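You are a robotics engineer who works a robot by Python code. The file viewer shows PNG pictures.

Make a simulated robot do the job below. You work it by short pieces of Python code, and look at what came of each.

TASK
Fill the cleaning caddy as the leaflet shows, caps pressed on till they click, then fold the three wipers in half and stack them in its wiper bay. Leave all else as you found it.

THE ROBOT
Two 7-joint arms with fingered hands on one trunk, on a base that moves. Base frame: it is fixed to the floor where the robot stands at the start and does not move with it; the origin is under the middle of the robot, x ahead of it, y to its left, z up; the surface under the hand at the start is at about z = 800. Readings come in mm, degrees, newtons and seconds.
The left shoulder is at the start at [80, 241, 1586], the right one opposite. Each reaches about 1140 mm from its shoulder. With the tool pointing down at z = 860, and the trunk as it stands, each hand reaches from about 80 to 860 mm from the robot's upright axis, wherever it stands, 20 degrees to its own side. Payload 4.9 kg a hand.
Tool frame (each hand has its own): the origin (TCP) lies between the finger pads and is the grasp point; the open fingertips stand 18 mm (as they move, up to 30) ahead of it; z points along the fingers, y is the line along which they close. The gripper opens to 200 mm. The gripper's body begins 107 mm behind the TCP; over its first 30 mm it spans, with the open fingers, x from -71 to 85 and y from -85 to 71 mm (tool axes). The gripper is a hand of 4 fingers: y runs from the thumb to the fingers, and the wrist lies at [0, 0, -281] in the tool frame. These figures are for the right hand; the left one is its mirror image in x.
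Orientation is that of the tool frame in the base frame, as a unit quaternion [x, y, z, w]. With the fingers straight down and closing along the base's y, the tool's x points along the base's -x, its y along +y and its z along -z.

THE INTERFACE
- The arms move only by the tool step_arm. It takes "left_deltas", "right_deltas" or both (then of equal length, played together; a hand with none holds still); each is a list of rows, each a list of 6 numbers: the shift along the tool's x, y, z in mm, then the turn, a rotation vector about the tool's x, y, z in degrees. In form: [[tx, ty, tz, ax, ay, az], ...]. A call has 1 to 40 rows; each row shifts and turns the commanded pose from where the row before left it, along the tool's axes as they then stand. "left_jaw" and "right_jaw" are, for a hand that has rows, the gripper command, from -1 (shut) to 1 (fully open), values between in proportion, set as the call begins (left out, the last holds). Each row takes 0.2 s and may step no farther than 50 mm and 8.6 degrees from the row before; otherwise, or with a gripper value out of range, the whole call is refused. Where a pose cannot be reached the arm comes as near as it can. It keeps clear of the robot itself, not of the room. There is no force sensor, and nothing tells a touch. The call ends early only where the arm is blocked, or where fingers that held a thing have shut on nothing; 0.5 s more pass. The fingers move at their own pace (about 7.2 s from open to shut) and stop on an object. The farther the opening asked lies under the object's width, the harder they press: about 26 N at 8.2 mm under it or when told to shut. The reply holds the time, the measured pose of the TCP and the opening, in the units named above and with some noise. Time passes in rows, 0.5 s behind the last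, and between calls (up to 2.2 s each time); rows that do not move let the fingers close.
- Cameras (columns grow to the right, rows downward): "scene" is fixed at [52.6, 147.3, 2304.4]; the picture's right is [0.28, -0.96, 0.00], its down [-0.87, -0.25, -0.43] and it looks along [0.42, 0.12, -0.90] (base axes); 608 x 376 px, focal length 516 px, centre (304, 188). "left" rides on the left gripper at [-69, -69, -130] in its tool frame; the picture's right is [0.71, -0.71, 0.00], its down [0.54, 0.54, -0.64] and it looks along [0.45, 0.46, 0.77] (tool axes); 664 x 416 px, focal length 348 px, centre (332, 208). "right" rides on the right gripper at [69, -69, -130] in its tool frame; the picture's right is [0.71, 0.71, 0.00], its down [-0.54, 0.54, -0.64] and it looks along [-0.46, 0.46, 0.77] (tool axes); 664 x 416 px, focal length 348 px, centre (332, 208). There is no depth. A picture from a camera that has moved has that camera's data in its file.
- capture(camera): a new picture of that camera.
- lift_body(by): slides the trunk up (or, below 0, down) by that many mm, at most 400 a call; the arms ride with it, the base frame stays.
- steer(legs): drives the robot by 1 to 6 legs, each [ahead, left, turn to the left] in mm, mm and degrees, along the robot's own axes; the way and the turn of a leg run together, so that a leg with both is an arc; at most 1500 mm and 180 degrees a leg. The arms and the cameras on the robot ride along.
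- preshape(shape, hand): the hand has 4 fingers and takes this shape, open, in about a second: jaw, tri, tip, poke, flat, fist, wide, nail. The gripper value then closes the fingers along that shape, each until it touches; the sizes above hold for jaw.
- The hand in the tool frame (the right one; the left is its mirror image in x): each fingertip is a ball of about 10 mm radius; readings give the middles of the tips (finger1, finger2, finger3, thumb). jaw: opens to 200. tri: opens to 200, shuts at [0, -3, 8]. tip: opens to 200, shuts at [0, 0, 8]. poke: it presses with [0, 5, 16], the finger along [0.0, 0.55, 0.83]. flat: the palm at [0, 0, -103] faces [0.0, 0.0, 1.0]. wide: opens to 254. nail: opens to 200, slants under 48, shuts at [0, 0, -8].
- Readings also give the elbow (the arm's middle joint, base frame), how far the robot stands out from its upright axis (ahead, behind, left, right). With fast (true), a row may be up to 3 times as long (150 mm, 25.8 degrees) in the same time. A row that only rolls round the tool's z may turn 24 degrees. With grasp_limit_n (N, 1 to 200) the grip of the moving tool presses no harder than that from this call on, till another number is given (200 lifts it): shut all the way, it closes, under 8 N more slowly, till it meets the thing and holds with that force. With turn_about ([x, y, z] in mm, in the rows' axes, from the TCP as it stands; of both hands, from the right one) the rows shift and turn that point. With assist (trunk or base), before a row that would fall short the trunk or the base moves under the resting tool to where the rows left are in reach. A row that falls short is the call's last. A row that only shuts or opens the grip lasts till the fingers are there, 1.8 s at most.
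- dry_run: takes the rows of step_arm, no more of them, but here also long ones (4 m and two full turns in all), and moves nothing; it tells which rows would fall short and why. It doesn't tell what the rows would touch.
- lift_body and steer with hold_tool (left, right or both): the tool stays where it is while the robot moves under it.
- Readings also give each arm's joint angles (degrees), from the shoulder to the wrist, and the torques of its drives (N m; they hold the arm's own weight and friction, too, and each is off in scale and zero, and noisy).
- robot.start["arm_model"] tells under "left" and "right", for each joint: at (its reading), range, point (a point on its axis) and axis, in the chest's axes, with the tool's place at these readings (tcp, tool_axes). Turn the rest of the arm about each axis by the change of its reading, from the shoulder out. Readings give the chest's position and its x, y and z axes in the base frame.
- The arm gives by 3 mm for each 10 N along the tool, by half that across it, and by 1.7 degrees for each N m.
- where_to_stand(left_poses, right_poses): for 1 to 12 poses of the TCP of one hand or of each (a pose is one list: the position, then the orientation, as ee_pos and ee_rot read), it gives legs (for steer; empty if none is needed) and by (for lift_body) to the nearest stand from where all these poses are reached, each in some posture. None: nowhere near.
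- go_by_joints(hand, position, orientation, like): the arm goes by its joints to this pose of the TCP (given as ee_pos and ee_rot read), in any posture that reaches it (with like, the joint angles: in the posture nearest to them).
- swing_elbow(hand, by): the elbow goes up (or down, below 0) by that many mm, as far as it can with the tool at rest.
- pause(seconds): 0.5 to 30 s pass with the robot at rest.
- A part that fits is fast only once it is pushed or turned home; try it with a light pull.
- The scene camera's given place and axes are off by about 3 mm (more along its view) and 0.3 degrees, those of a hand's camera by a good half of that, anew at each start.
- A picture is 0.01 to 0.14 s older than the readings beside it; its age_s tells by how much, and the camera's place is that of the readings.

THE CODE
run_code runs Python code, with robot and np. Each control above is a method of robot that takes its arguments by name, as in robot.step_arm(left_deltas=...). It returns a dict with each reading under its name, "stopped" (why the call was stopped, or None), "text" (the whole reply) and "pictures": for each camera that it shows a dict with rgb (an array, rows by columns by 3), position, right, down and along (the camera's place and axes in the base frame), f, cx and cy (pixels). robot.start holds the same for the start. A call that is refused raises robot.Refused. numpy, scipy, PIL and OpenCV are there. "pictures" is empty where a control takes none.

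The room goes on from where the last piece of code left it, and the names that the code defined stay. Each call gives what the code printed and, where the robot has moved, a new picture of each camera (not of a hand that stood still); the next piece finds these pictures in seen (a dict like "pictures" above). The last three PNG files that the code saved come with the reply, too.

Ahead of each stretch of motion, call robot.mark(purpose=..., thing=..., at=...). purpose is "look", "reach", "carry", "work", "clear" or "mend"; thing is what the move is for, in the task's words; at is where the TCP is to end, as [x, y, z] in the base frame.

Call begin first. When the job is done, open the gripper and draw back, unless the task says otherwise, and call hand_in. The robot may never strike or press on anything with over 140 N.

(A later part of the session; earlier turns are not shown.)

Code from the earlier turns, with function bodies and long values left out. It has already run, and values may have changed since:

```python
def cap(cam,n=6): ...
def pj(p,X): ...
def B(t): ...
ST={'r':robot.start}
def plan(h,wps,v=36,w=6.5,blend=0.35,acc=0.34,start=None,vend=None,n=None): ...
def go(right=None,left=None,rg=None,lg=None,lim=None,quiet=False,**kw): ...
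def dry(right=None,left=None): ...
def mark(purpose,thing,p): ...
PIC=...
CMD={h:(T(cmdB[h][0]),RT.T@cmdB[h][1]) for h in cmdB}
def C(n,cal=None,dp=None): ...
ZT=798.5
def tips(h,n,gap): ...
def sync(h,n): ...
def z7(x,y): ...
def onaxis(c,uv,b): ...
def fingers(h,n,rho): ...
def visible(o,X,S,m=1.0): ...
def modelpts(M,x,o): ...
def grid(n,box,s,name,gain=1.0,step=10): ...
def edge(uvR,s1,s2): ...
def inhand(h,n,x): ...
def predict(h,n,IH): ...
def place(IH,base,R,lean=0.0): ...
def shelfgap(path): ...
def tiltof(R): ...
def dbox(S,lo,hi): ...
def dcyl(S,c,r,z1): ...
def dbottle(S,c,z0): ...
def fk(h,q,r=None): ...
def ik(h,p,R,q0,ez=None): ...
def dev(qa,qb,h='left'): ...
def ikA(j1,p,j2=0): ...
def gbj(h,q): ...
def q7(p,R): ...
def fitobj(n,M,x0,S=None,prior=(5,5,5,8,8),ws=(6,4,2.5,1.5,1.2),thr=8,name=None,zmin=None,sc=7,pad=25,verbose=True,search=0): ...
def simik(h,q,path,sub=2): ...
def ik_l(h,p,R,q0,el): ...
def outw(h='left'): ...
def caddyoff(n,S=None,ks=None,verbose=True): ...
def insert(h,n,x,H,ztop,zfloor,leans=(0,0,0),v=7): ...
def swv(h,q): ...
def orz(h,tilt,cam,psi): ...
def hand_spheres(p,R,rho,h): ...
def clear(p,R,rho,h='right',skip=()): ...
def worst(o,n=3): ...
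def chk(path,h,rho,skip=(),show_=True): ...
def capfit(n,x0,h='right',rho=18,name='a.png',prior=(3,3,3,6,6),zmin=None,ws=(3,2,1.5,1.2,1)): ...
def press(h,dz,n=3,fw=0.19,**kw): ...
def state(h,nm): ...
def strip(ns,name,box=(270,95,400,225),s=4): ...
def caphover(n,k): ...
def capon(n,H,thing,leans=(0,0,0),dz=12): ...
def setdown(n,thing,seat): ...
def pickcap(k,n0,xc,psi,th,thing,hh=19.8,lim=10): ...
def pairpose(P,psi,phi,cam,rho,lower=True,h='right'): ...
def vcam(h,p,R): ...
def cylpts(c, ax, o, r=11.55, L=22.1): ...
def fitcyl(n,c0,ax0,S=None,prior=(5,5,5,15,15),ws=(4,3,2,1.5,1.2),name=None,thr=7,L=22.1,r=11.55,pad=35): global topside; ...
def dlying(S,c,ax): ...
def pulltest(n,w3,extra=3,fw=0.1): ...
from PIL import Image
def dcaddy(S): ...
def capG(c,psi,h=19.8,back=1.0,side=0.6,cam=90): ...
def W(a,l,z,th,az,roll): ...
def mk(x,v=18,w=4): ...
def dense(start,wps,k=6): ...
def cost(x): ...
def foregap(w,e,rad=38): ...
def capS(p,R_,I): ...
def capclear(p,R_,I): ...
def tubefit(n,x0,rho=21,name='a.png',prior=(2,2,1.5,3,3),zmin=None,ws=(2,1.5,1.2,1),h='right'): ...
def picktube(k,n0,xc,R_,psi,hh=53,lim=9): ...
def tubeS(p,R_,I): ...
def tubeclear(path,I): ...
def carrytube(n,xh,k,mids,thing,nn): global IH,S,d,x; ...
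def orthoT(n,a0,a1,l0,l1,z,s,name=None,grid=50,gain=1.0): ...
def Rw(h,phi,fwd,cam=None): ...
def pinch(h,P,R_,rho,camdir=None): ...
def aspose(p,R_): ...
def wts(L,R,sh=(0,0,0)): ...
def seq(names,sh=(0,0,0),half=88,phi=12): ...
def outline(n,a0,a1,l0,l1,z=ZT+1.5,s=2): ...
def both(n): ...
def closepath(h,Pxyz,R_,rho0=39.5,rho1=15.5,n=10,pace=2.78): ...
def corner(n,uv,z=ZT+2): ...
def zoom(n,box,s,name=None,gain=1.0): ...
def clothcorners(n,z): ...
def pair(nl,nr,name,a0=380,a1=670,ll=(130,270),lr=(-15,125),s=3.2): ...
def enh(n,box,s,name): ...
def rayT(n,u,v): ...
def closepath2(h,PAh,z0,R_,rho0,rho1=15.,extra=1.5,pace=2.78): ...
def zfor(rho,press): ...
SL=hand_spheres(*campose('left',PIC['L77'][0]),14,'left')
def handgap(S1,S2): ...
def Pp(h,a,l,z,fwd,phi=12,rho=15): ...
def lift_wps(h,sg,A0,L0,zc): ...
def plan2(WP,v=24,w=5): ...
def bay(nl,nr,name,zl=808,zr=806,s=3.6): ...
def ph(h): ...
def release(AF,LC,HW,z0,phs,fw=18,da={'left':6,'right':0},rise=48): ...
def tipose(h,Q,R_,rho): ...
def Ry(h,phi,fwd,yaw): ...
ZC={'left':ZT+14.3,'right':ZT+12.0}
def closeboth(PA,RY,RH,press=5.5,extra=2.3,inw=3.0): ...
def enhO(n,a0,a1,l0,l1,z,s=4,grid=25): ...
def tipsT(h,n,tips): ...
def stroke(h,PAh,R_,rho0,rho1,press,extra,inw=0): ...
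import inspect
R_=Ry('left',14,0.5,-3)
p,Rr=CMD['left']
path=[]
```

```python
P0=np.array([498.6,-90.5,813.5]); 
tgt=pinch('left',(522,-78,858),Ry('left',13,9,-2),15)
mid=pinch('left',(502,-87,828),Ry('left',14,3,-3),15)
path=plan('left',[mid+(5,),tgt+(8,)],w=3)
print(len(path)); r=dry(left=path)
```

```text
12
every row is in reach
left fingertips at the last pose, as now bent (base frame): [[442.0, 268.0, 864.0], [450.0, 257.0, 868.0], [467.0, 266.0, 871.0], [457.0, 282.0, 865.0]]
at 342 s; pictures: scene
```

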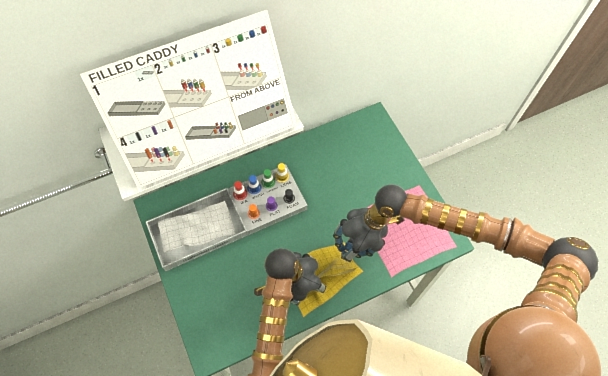

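```python
mark('work','yellow wiper',tgt[0])
go(left=path)
both('y26')
PIC['Sy26']=(cap('scene',6),'scene',True)
Image.fromarray(orthoT('Sy26',380,680,-360,-20,ZT+2,3,gain=1.0)).save('a.png')
Image.fromarray(orthoT('Ry26',400,660,-340,-160,ZT+2,4.5,gain=1.2,grid=25)).save('b.png')
zoom('Ly26',(100,0,564,340),3,'c.png',1.7)
```

```text
clock 345.0 stopped None chest z 1470.0
left: p [519.7 -87.  867.4] zax [ 0.143 -0.229 -0.963] gap 22.4 wrist [ 479.  -23. 1138.] elbow [ 145.  201. 1027.] q [-29.8, 4.2, -3.6, 107.2, 6.6, -96.8, -102.6] | err [-0.4 -0.5 -0.7] rot [0.1 0.1 0. ]
Ly26 tcp [518.9 -86.5 868.4] give [-1.2  0.   0.3] rot [0.1 0.1 0.2] gap 22.4 tq [1.02, 16.44, 2.22, 13.94] stop None
    tips [[-13.5, -0.1, 2.6], [-2.0, 11.0, 3.7], [13.1, -0.5, 3.1], [-0.4, -15.8, 5.8]]
Ry26 tcp [ 525.2 -240.5  872.7] give [-0.8 -0.2 -1.2] rot [ 0.2  0.  -0.1] gap 4.9 tq [0.33, 19.58, 13.12, 7.57] stop None
    tips [[13.1, 0.1, 9.0], [-0.2, 13.5, 7.8], [-14.2, -0.6, 9.1], [0.4, -12.0, 7.8]]
at 345 s; pictures: scene, left, a.png, b.png, c.png
```

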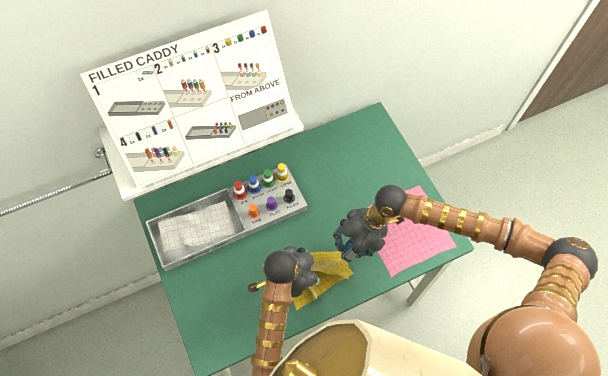

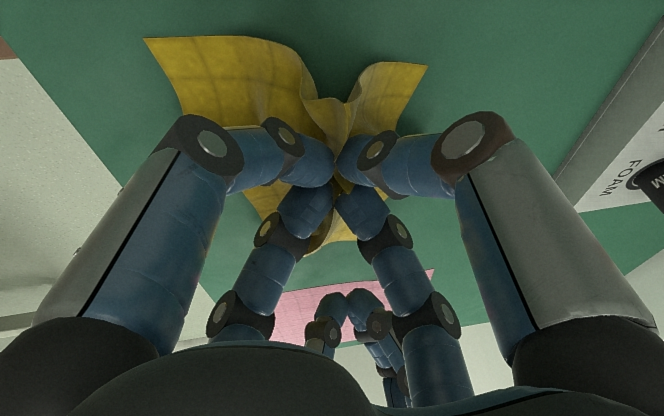

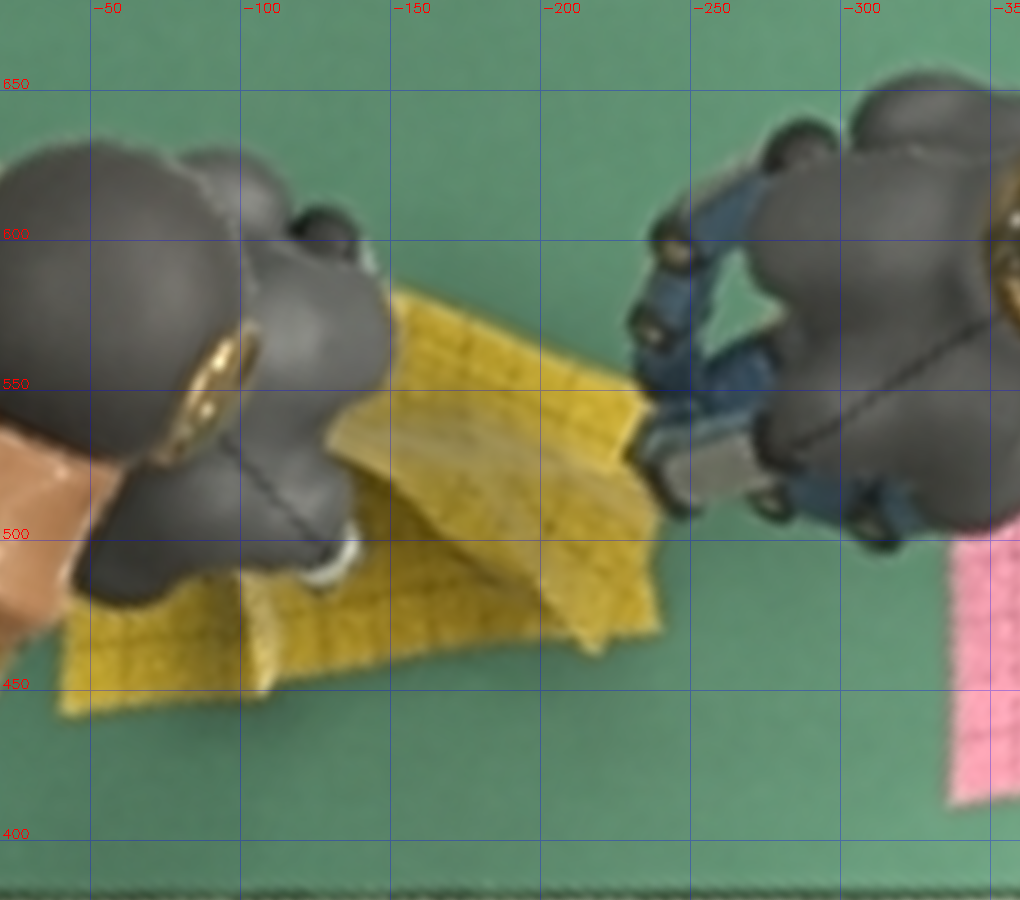

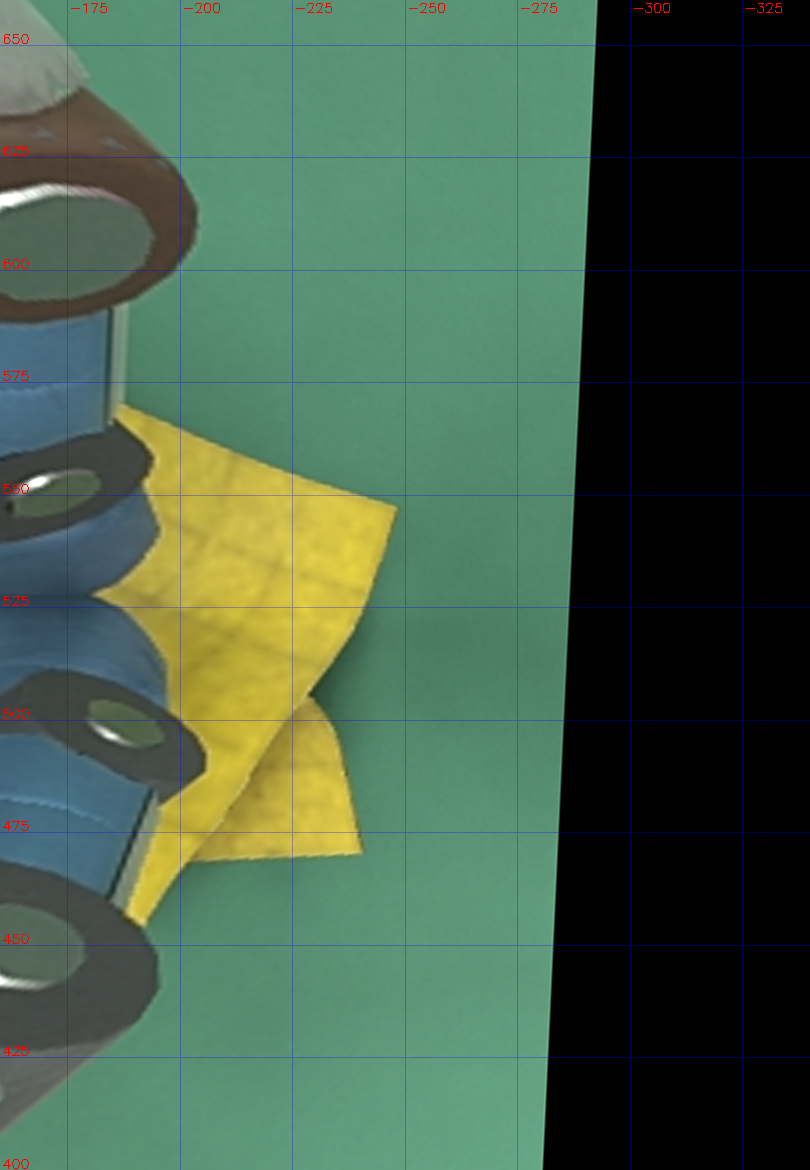

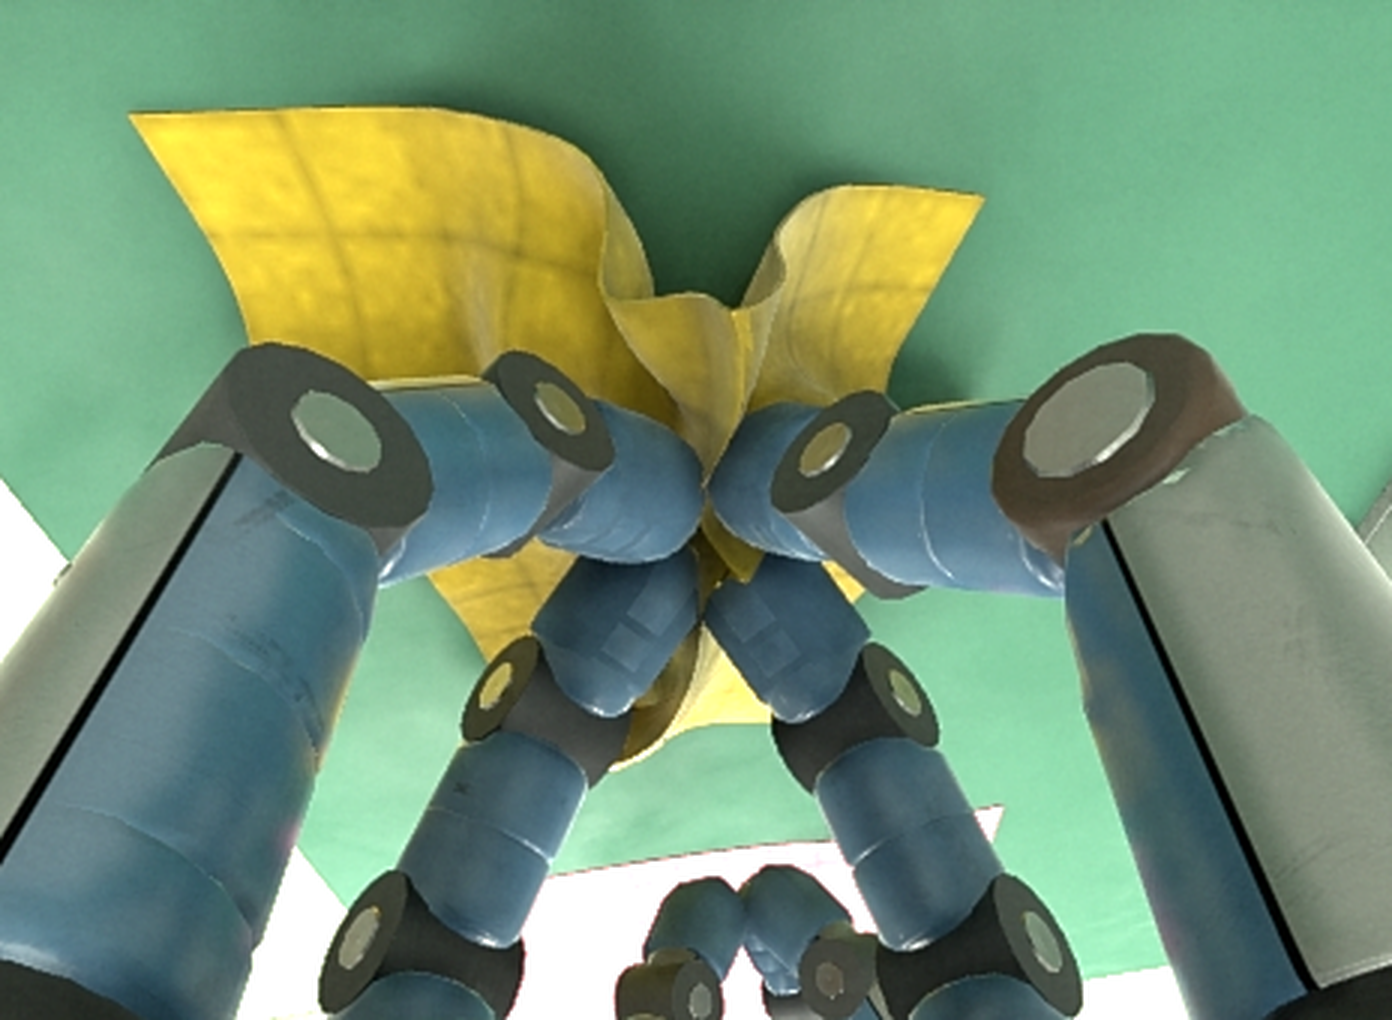

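```python
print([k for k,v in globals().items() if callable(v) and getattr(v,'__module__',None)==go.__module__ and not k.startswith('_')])
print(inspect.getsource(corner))
zoom('Sy26',(290,240,370,310),12,'a.png',1.1); zoom('Ly26',(280,190,380,280),10,'b.png',1.5); zoom('Ry26',(250,40,480,200),5,'c.png',1.1)
```

```text
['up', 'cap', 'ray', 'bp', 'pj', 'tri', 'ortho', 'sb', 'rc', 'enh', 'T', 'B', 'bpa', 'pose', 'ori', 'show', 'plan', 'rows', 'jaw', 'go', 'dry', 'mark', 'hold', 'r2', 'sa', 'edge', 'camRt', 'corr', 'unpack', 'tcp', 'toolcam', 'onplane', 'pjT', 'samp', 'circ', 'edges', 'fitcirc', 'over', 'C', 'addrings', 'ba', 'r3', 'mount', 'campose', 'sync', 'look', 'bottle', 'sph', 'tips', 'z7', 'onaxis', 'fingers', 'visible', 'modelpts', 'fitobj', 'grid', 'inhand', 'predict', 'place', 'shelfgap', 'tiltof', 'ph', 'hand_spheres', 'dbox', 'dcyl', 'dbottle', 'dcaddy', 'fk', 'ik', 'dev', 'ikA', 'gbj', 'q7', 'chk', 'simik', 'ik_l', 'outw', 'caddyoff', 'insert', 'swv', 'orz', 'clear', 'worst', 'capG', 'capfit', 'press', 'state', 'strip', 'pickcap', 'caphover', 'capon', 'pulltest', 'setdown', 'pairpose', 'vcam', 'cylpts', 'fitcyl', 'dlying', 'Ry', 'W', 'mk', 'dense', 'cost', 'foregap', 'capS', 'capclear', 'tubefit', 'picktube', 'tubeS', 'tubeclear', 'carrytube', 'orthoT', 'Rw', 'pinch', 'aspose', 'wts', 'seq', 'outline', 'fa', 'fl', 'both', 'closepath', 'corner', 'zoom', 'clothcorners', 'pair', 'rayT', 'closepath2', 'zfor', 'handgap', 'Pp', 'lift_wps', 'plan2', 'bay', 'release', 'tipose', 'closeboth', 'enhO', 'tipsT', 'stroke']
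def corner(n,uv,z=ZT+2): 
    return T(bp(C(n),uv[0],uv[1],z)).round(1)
at 345 s; pictures: a.png, b.png, c.png
```

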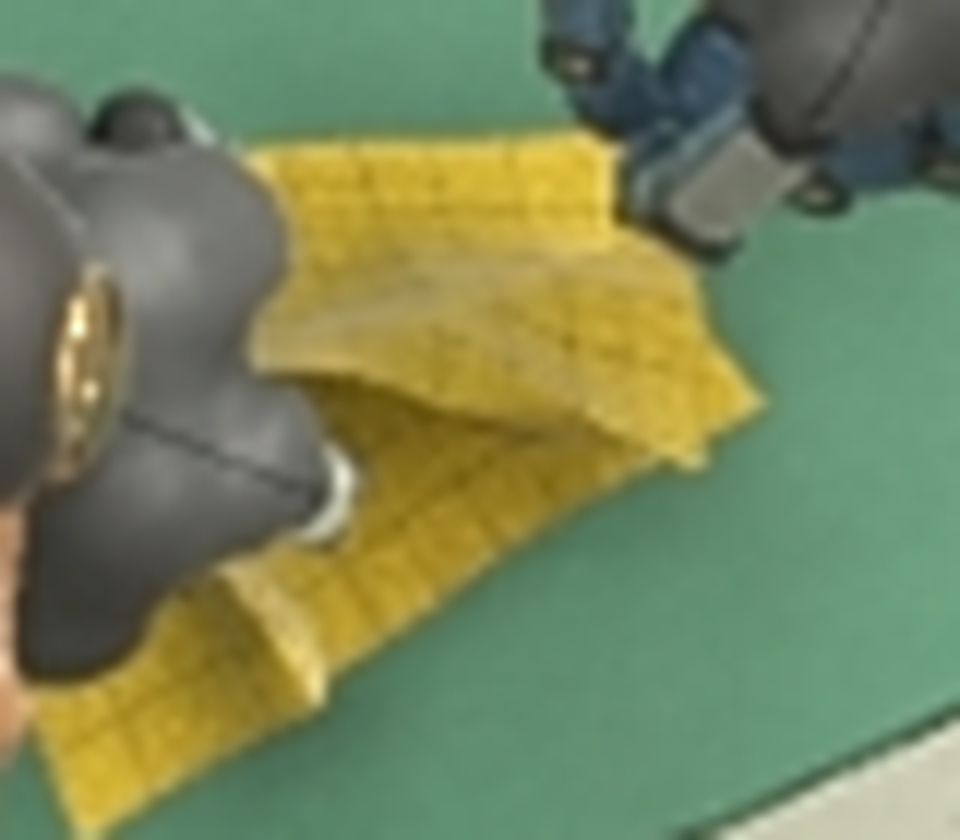

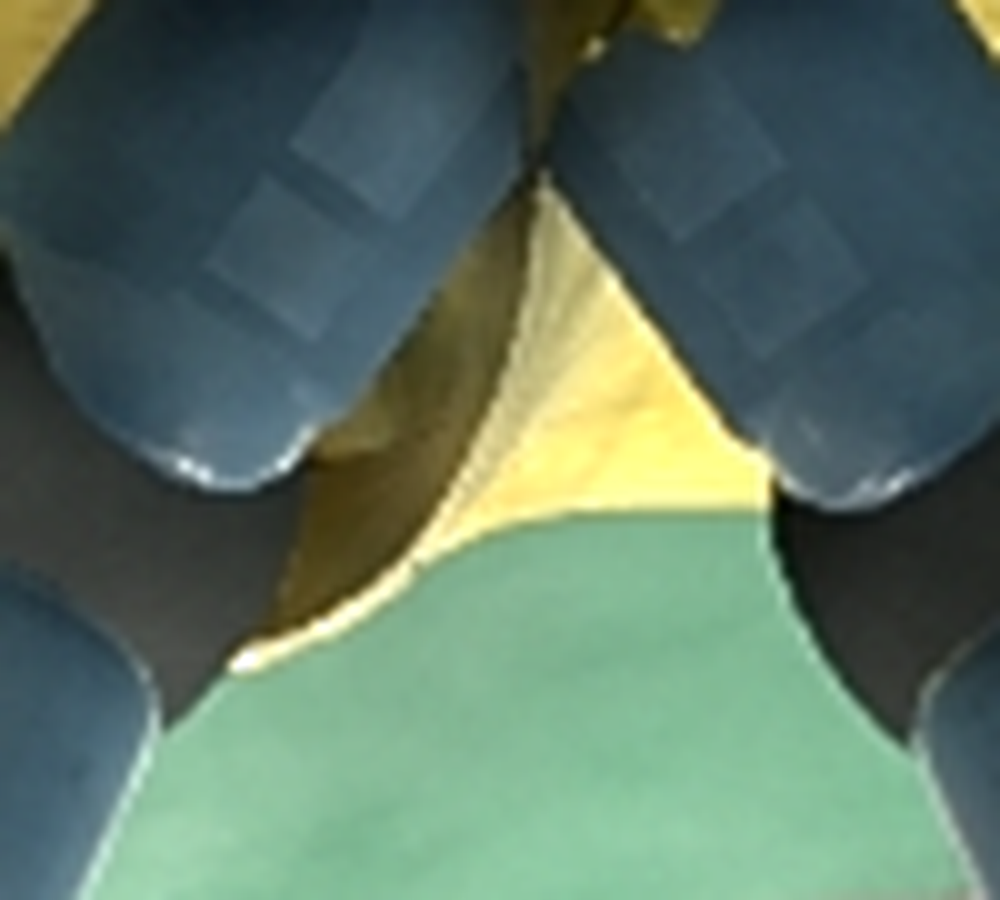

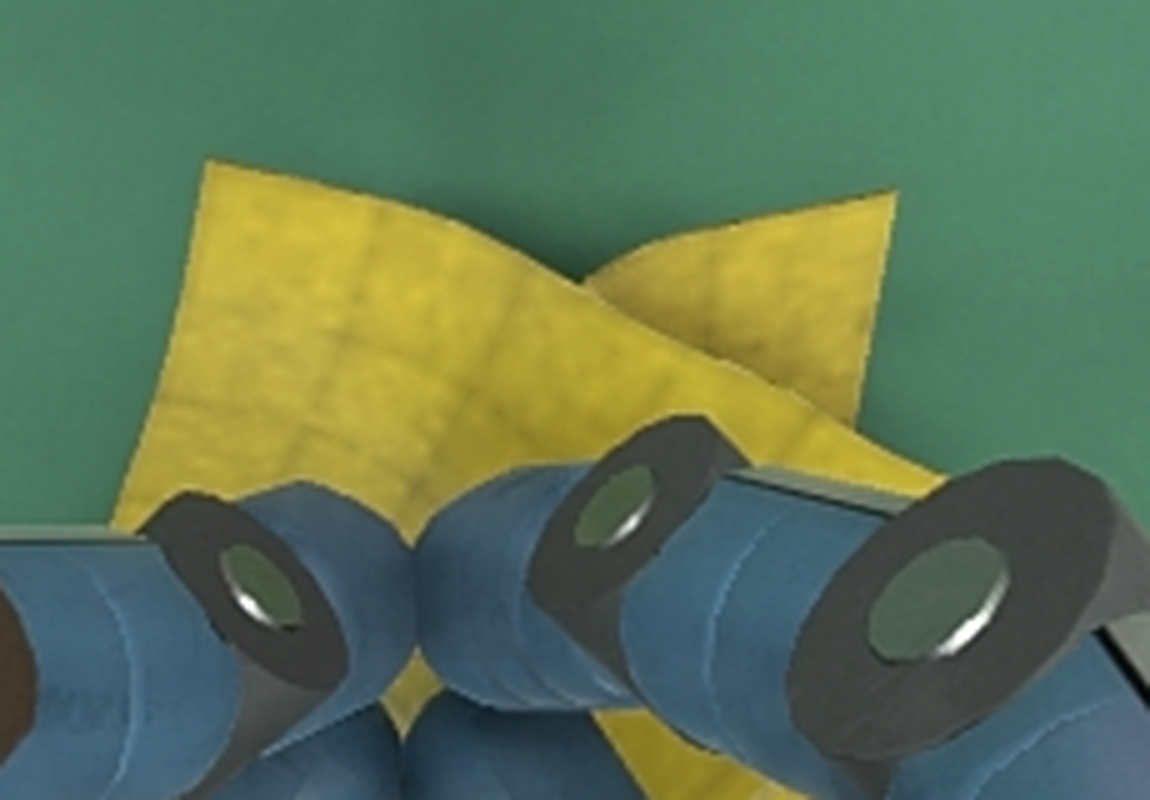

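```python
uv=(290+700/12,240+465/12)
for z in (810,820,830,840,850,860):
    p=corner('Sy26',uv,z); print(z,p, pj(C('Ry26'),B(p)).round(1) if True else '', pj(C('Ly26'),B(p)).round(1))
print('right edge px', [(250+x/5,40+y/5) for x,y in ((600,295),(810,403),(940,480))])
print('left crest px', (280+235/10,190+665/10))
for nm,(x,y) in dict(crest_a=(255,365),crest_b=(420,400),crest_c=(560,430)).items():
    uv=(290+x/12,240+y/12)
    print(nm,[corner('Sy26',uv,z) for z in (830,850,865)])
```

```text
810 [ 460.6 -216.5  810. ] [440.4 120.5] [260.  244.2]
820 [ 458.5 -214.5  820. ] [445.8 135.3] [257.3 253.6]
830 [ 456.3 -212.5  830. ] [451.5 150.5] [254.4 263.4]
840 [ 454.1 -210.5  840. ] [457.4 166.2] [251.4 273.9]
850 [ 451.9 -208.6  850. ] [463.6 182.3] [248.2 285. ]
860 [ 449.8 -206.6  860. ] [469.7 199.1] [244.9 296.7]
right edge px [(370.0, 99.0), (412.0, 120.6), (438.0, 136.0)]
left crest px (303.5, 256.5)
crest_a [array([ 524.4, -125. ,  830. ]), array([ 519.1, -122.3,  850. ]), array([ 515.2, -120.2,  865. ])]
crest_b [array([ 499.5, -157.8,  830. ]), array([ 494.6, -154.6,  850. ]), array([ 490.9, -152.2,  865. ])]
crest_c [array([ 478.4, -185.5,  830. ]), array([ 473.8, -181.9,  850. ]), array([ 470.3, -179.3,  865. ])]
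at 345 s; pictures: none, as the robot has not moved
```

```python
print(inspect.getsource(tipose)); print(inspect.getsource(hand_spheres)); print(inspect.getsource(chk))
Rd=Ry('right',20,8,-5)
Q0=np.array([531.,-226.]); Q1=np.array([579.,-230.])
zc=ZC['right']
down=plan('right',[tipose('right',(Q0[0]+2,Q0[1]-6,zc+22),Rd,14)+(18,),tipose('right',(Q0[0],Q0[1],zc-3),Rd,14)+(7,)])
drag=plan('right',[tipose('right',(Q1[0],Q1[1],zc-3),Rd,14)+(6,)],start=down[-1])
print(len(down),len(drag)); r=dry(right=down+drag)
SL=hand_spheres('left',*CMD['left'],15) if len(inspect.signature(hand_spheres).parameters)>=4 else None
print([round(handgap(SL,hand_spheres('right',p,R,14)),0) for p,R in (down+drag)[::2]])
```

```text
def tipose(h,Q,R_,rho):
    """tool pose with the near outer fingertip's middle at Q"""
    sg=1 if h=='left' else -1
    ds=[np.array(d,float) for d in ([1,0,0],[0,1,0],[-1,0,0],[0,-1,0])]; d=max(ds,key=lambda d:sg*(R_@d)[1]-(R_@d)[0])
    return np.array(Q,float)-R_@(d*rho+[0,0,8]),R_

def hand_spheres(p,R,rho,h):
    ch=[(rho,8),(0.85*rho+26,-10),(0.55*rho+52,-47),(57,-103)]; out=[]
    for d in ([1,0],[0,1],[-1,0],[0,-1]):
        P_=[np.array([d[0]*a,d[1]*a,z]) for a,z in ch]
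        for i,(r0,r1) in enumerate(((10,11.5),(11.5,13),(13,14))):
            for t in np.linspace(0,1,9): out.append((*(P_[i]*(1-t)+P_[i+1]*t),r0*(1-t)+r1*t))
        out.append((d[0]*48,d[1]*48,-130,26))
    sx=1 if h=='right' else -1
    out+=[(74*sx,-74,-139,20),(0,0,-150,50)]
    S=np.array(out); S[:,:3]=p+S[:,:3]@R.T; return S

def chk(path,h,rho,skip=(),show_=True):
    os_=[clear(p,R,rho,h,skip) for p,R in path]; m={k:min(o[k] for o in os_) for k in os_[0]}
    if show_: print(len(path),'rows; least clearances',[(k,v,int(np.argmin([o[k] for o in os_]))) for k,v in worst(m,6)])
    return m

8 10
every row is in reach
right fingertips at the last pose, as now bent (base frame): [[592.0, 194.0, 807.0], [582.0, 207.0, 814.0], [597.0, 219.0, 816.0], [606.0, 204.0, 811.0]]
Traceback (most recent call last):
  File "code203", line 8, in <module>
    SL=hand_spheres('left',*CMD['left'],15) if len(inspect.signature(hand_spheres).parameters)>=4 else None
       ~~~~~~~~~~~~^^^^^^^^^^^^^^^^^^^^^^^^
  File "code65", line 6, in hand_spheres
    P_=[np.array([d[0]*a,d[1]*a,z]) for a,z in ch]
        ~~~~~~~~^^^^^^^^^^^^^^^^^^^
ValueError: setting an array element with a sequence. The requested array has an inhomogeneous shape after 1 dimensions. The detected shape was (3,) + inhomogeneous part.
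at 345 s; pictures: scene
```

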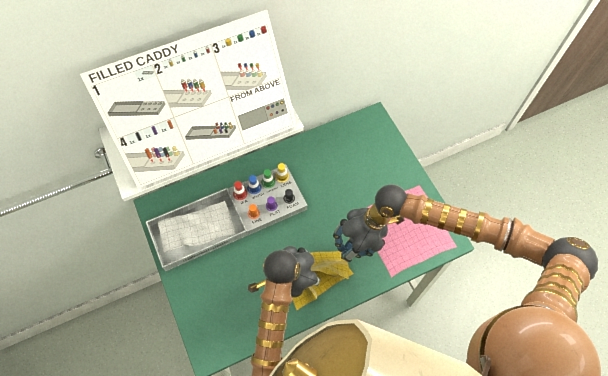

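```python
SL=hand_spheres(*CMD['left'],15,'left')
print([round(handgap(SL,hand_spheres(p,R,14,'right')),0) for p,R in (down+drag)[::2]])
# later pinch candidates
for l in (-215,-225,-235):
    for rho in (30,36,42):
        p,R=pinch('right',(533,l,838),Ry('right',20,8,0),rho); print(l,rho,round(handgap(SL,hand_spheres(p,R,rho,'right'))),end=' | ')
    print()
```

```text
[np.float64(73.0), np.float64(63.0), np.float64(59.0), np.float64(58.0), np.float64(58.0), np.float64(60.0), np.float64(64.0), np.float64(62.0), np.float64(62.0)]
-215 30 28 | -215 36 21 | -215 42 15 | 
-225 30 37 | -225 36 31 | -225 42 25 | 
-235 30 47 | -235 36 41 | -235 42 35 |
at 345 s; pictures: none, as the robot has not moved
```

```python
mark('mend','yellow wiper',drag[-1][0])
go(right=down+drag)
both('y27')
PIC['Sy27']=(cap('scene',6),'scene',True)
Image.fromarray(orthoT('Sy27',380,680,-360,-20,ZT+2,3,gain=1.0)).save('a.png')
Image.fromarray(orthoT('Ry27',400,660,-340,-160,ZT+2,4.5,gain=1.2,grid=25)).save('b.png')
zoom('Ly27',(100,0,564,340),3,'c.png',1.7)
```

```text
clock 349.0 stopped None chest z 1470.1
right: p [ 585.6 -225.4  821.9] zax [ 0.16   0.333 -0.929] gap 5.9 wrist [ 541. -319. 1083.] elbow [ 216. -559. 1184.] q [72.7, 52.4, -113.2, 102.3, 57.1, -60.2, -93.0] | err [-2.3 -1.2  2.2] rot [ 0.3  0.2 -0.4]
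Ly27 tcp [518.8 -86.3 868.4] give [-1.3  0.2  0.3] rot [0.1 0.1 0.2] gap 21.4 tq [1.3, 16.86, 2.16, 14.0] stop None
    tips [[-13.5, -0.1, 2.6], [-2.0, 11.0, 3.7], [13.1, -0.5, 3.1], [-0.4, -15.8, 5.8]]
Ry27 tcp [ 585.5 -223.8  821. ] give [-2.4  0.4  1.3] rot [ 0.3  0.1 -0.3] gap 5.9 tq [1.45, 19.39, 12.34, 5.46] stop None
    tips [[11.9, 1.5, 7.5], [-1.0, 12.6, 9.1], [-14.2, -0.6, 9.1], [0.4, -12.0, 7.8]]
at 349 s; pictures: scene, right, a.png, b.png, c.png
```

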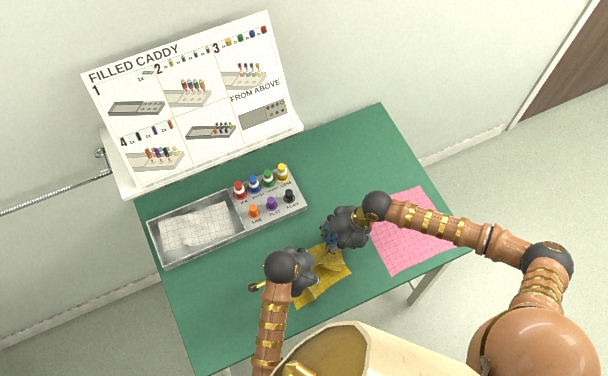

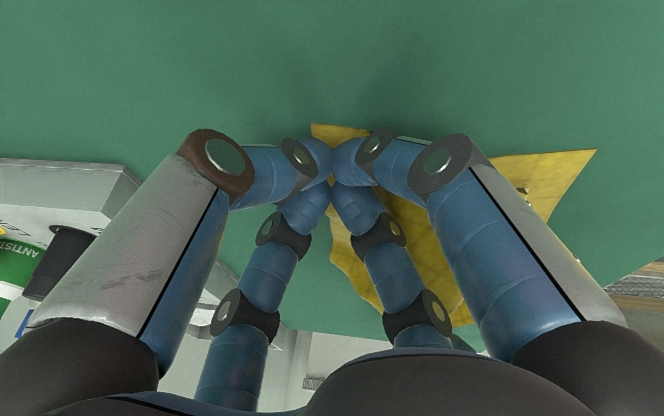

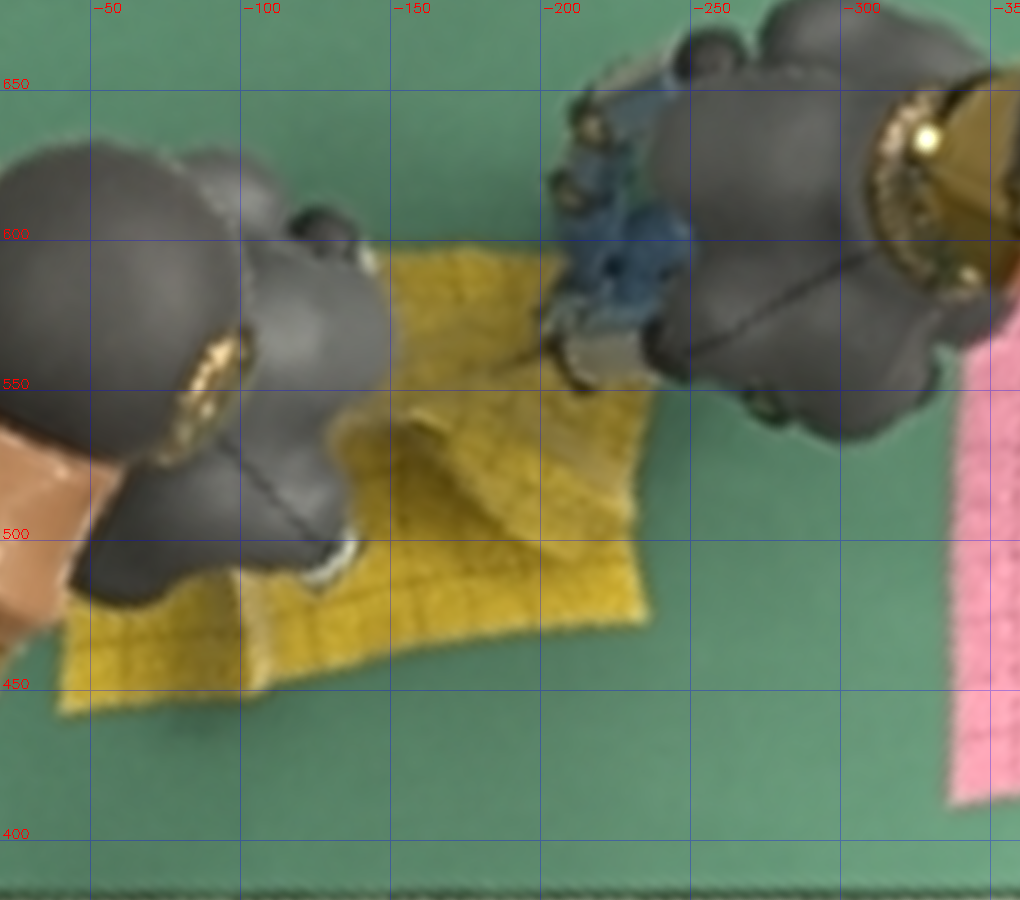

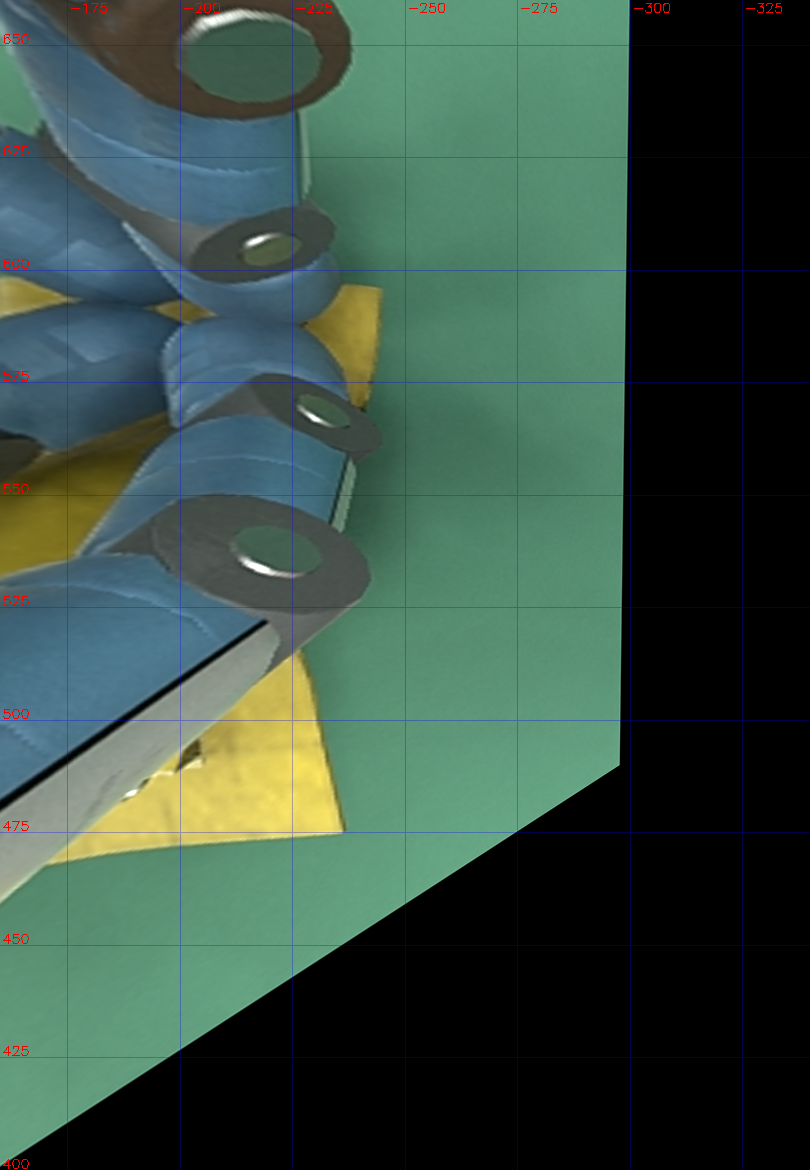

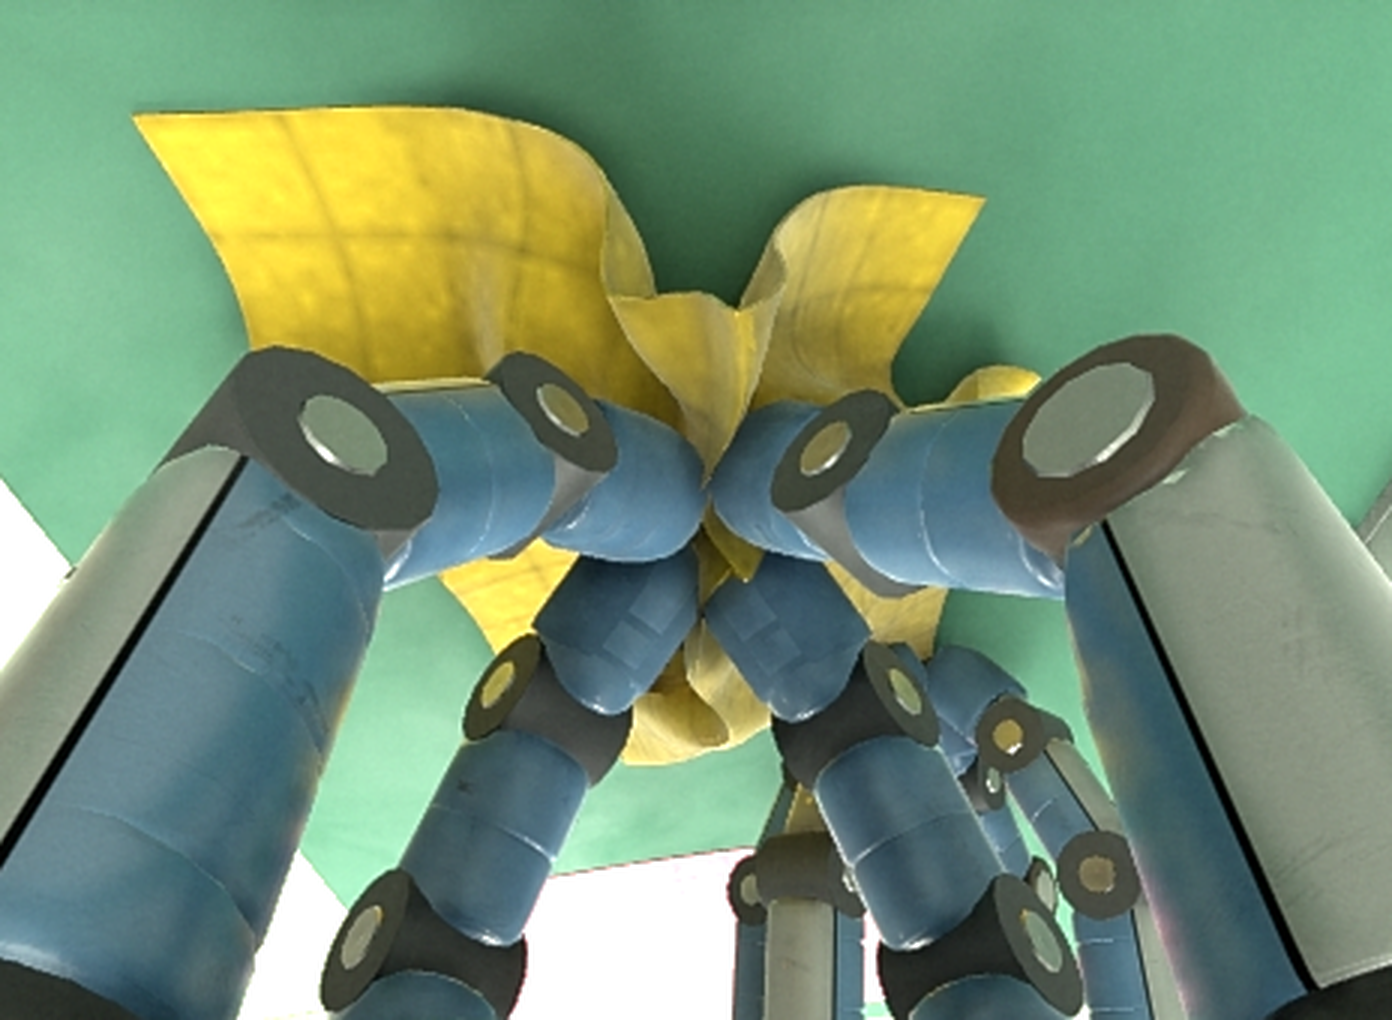

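```python
Q2=np.array([621.,-242.])
drag=plan('right',[tipose('right',(Q2[0],Q2[1],zc-3.3),Rd,14)+(6,)])
tl=pinch('left',(540,-78,846),Ry('left',13,9,-2),15)
lp=plan('left',[tl],n=len(drag))
mark('mend','yellow wiper',drag[-1][0])
go(right=drag,left=lp)
both('y28')
PIC['Sy28']=(cap('scene',6),'scene',True)
Image.fromarray(orthoT('Sy28',380,680,-360,-20,ZT+2,3,gain=1.0)).save('a.png')
Image.fromarray(orthoT('Ry28',420,680,-340,-160,ZT+2,4.5,gain=1.2,grid=25)).save('b.png')
zoom('Ly28',(100,0,564,340),3,'c.png',1.7)
```

```text
clock 351.4 stopped None chest z 1470.1
right: p [ 626.8 -236.6  822.2] zax [ 0.156  0.335 -0.929] gap 5.3 wrist [ 583. -331. 1083.] elbow [ 245. -550. 1190.] q [67.8, 53.0, -108.6, 95.8, 61.4, -59.8, -96.9] | err [-3.  -0.5  2.8] rot [ 0.4  0.4 -0.3]
left: p [537.5 -88.  855.8] zax [ 0.146 -0.228 -0.963] gap 19.8 wrist [ 496.  -24. 1126.] elbow [ 155.  196. 1029.] q [-29.1, 5.8, -3.3, 103.6, 6.9, -94.9, -103.7] | err [-0.7 -1.5 -0.3] rot [ 0.1 -0.1  0.1]
Ly28 tcp [536.6 -87.6 856.8] give [-1.5 -1.1  0.8] rot [0.1 0.  0.2] gap 19.8 tq [1.44, 16.26, 2.44, 13.85] stop None
    tips [[-10.7, -0.2, 2.8], [-2.4, 10.3, 3.1], [13.1, -0.5, 3.1], [-0.4, -14.7, 4.8]]
Ry28 tcp [ 626.9 -235.   821.3] give [-3.   1.2  1.9] rot [ 0.4  0.3 -0.3] gap 5.3 tq [2.33, 22.7, 13.46, 2.2] stop None
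    tips [[11.9, 1.5, 7.5], [-0.5, 14.1, 8.5], [-13.2, -0.3, 9.0], [0.3, -13.0, 7.9]]
at 351 s; pictures: scene, right, left, a.png, b.png, c.png
```

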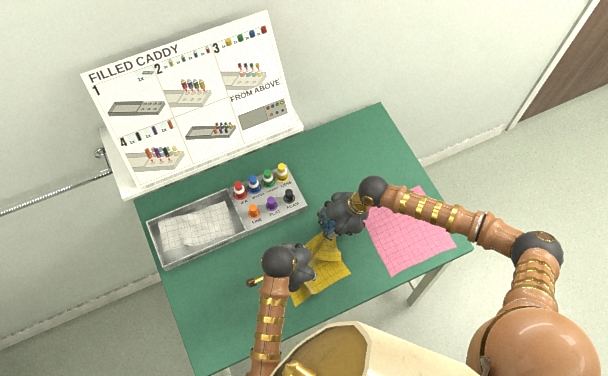

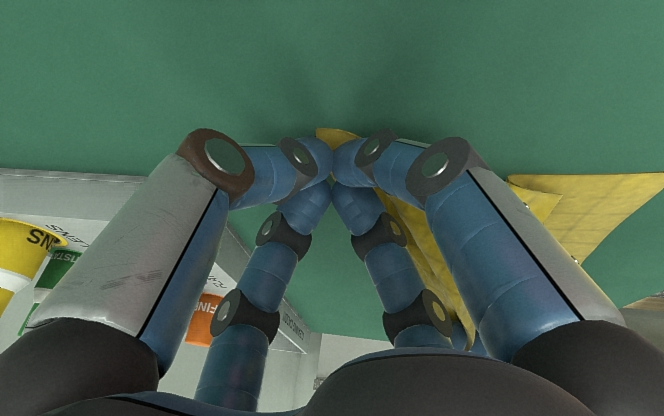

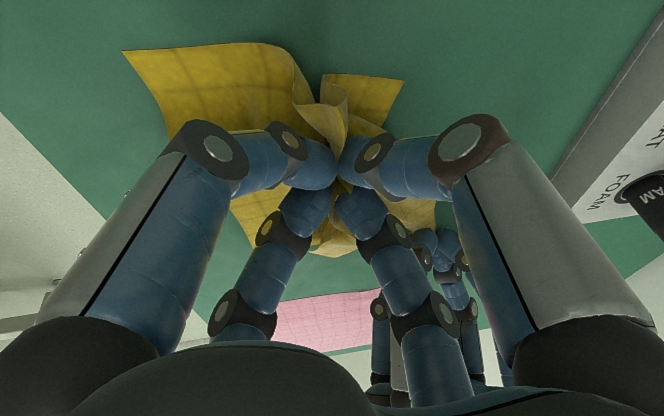

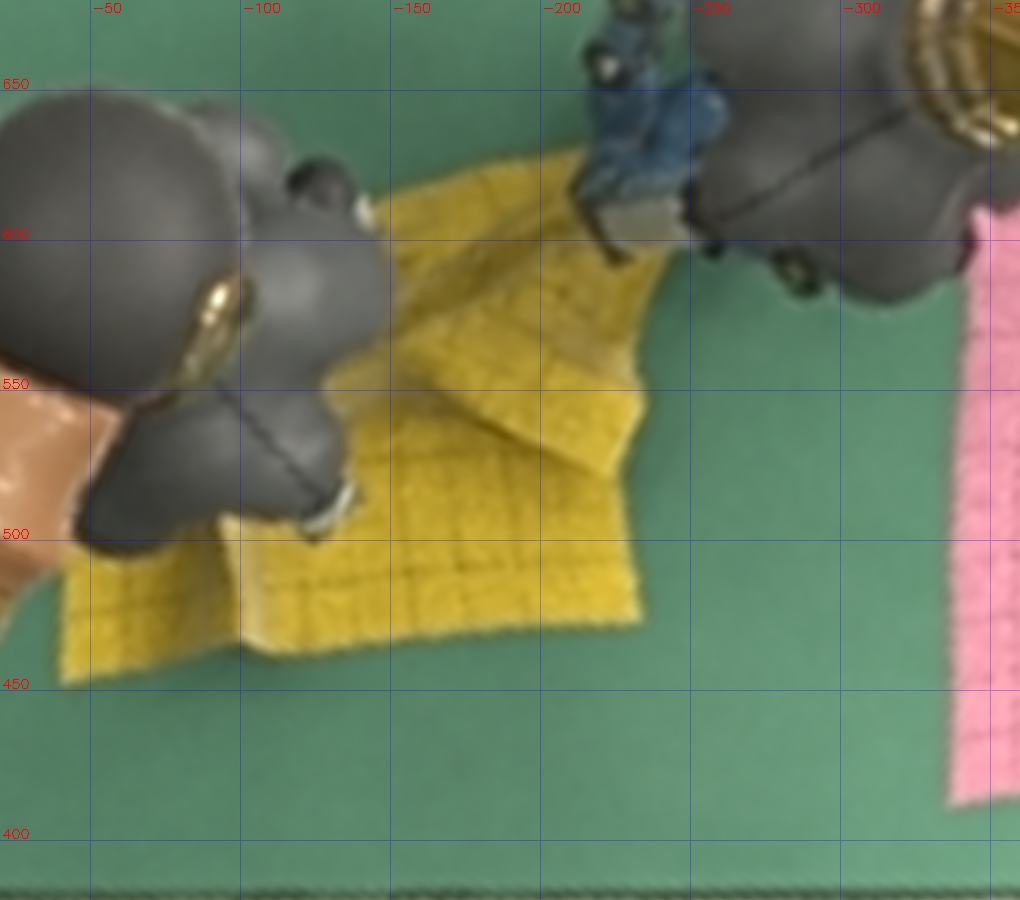

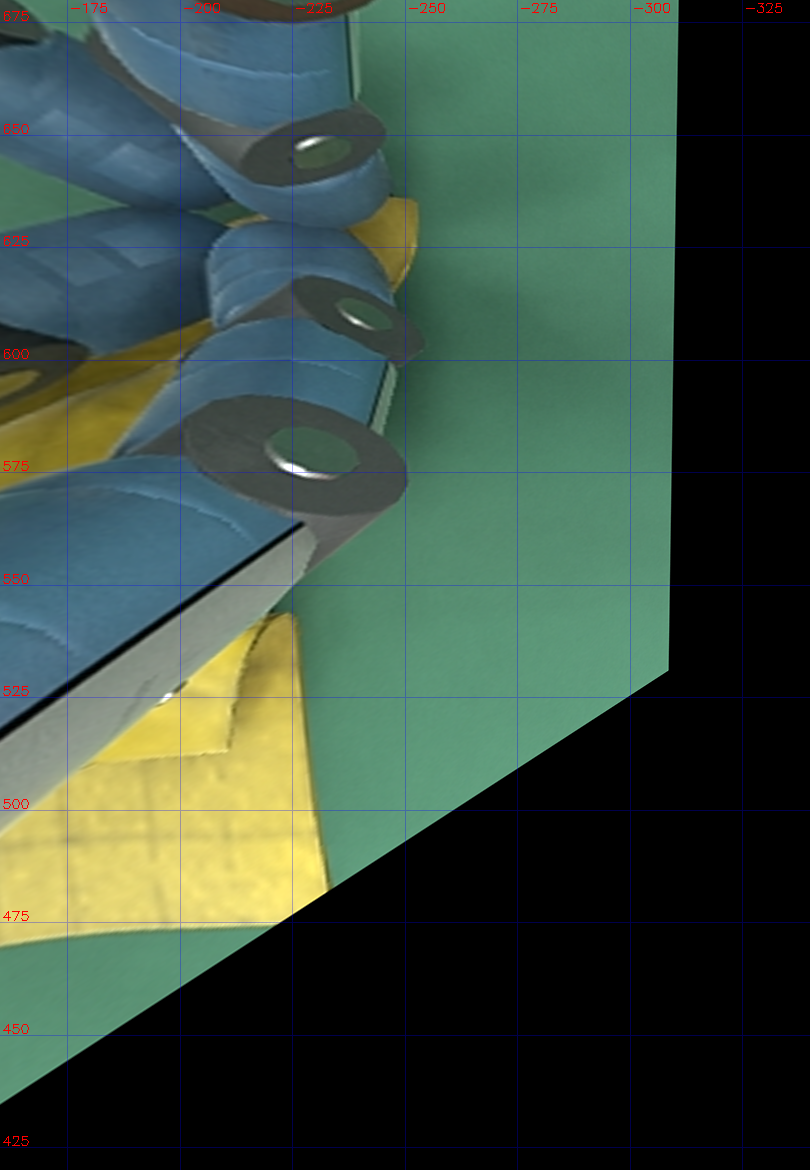

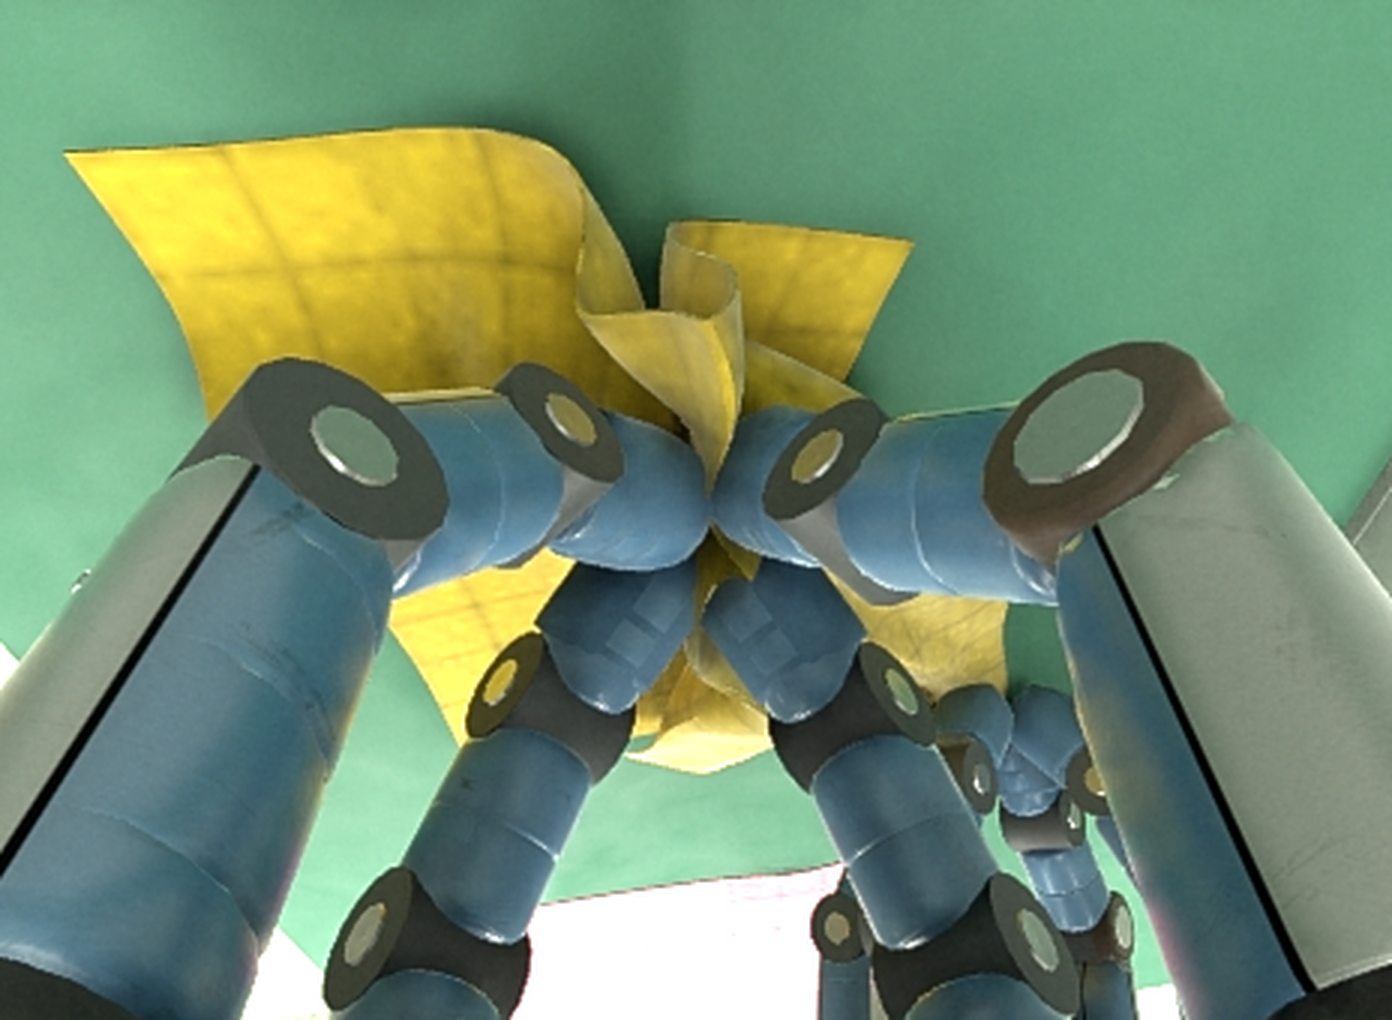

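```python
Q3=np.array([647.,-240.])
drag=plan('right',[tipose('right',(Q3[0],Q3[1],zc-3.3),Rd,14)+(6,)])
tl=pinch('left',(556,-80,848),Ry('left',13,9,-2),15)
lp=plan('left',[tl],n=len(drag))
m=chk(drag,'right',14)
print(min(v for k,v in m.items() if 'table' not in k))
```

```text
7 rows; least clearances [('table', -1.3, 3), ('caddy', 26.7, 6), ('tK', 65.0, 6), ('tP', 109.5, 6), ('hY', 128.9, 6), ('hG', 147.4, 6)]
26.655869801194484
at 351 s; pictures: none, as the robot has not moved
```

```python
mark('mend','yellow wiper',drag[-1][0])
go(right=drag,left=lp,quiet=True)
state('right','Ry29'); PIC['Sy29']=(cap('scene',6),'scene',True)
Image.fromarray(orthoT('Sy29',400,700,-360,-20,ZT+2,3,gain=1.0)).save('a.png')
Image.fromarray(orthoT('Ry29',440,700,-340,-160,ZT+2,4.5,gain=1.2,grid=25)).save('b.png')
```

```text
Ry29 tcp [ 651.9 -232.8  821.6] give [-3.9  1.4  2.3] rot [ 0.4  0.4 -0.3] gap 5.7 tq [1.89, 23.42, 13.48, 2.21] stop None
at 353 s; pictures: scene, right, left, a.png, b.png
```

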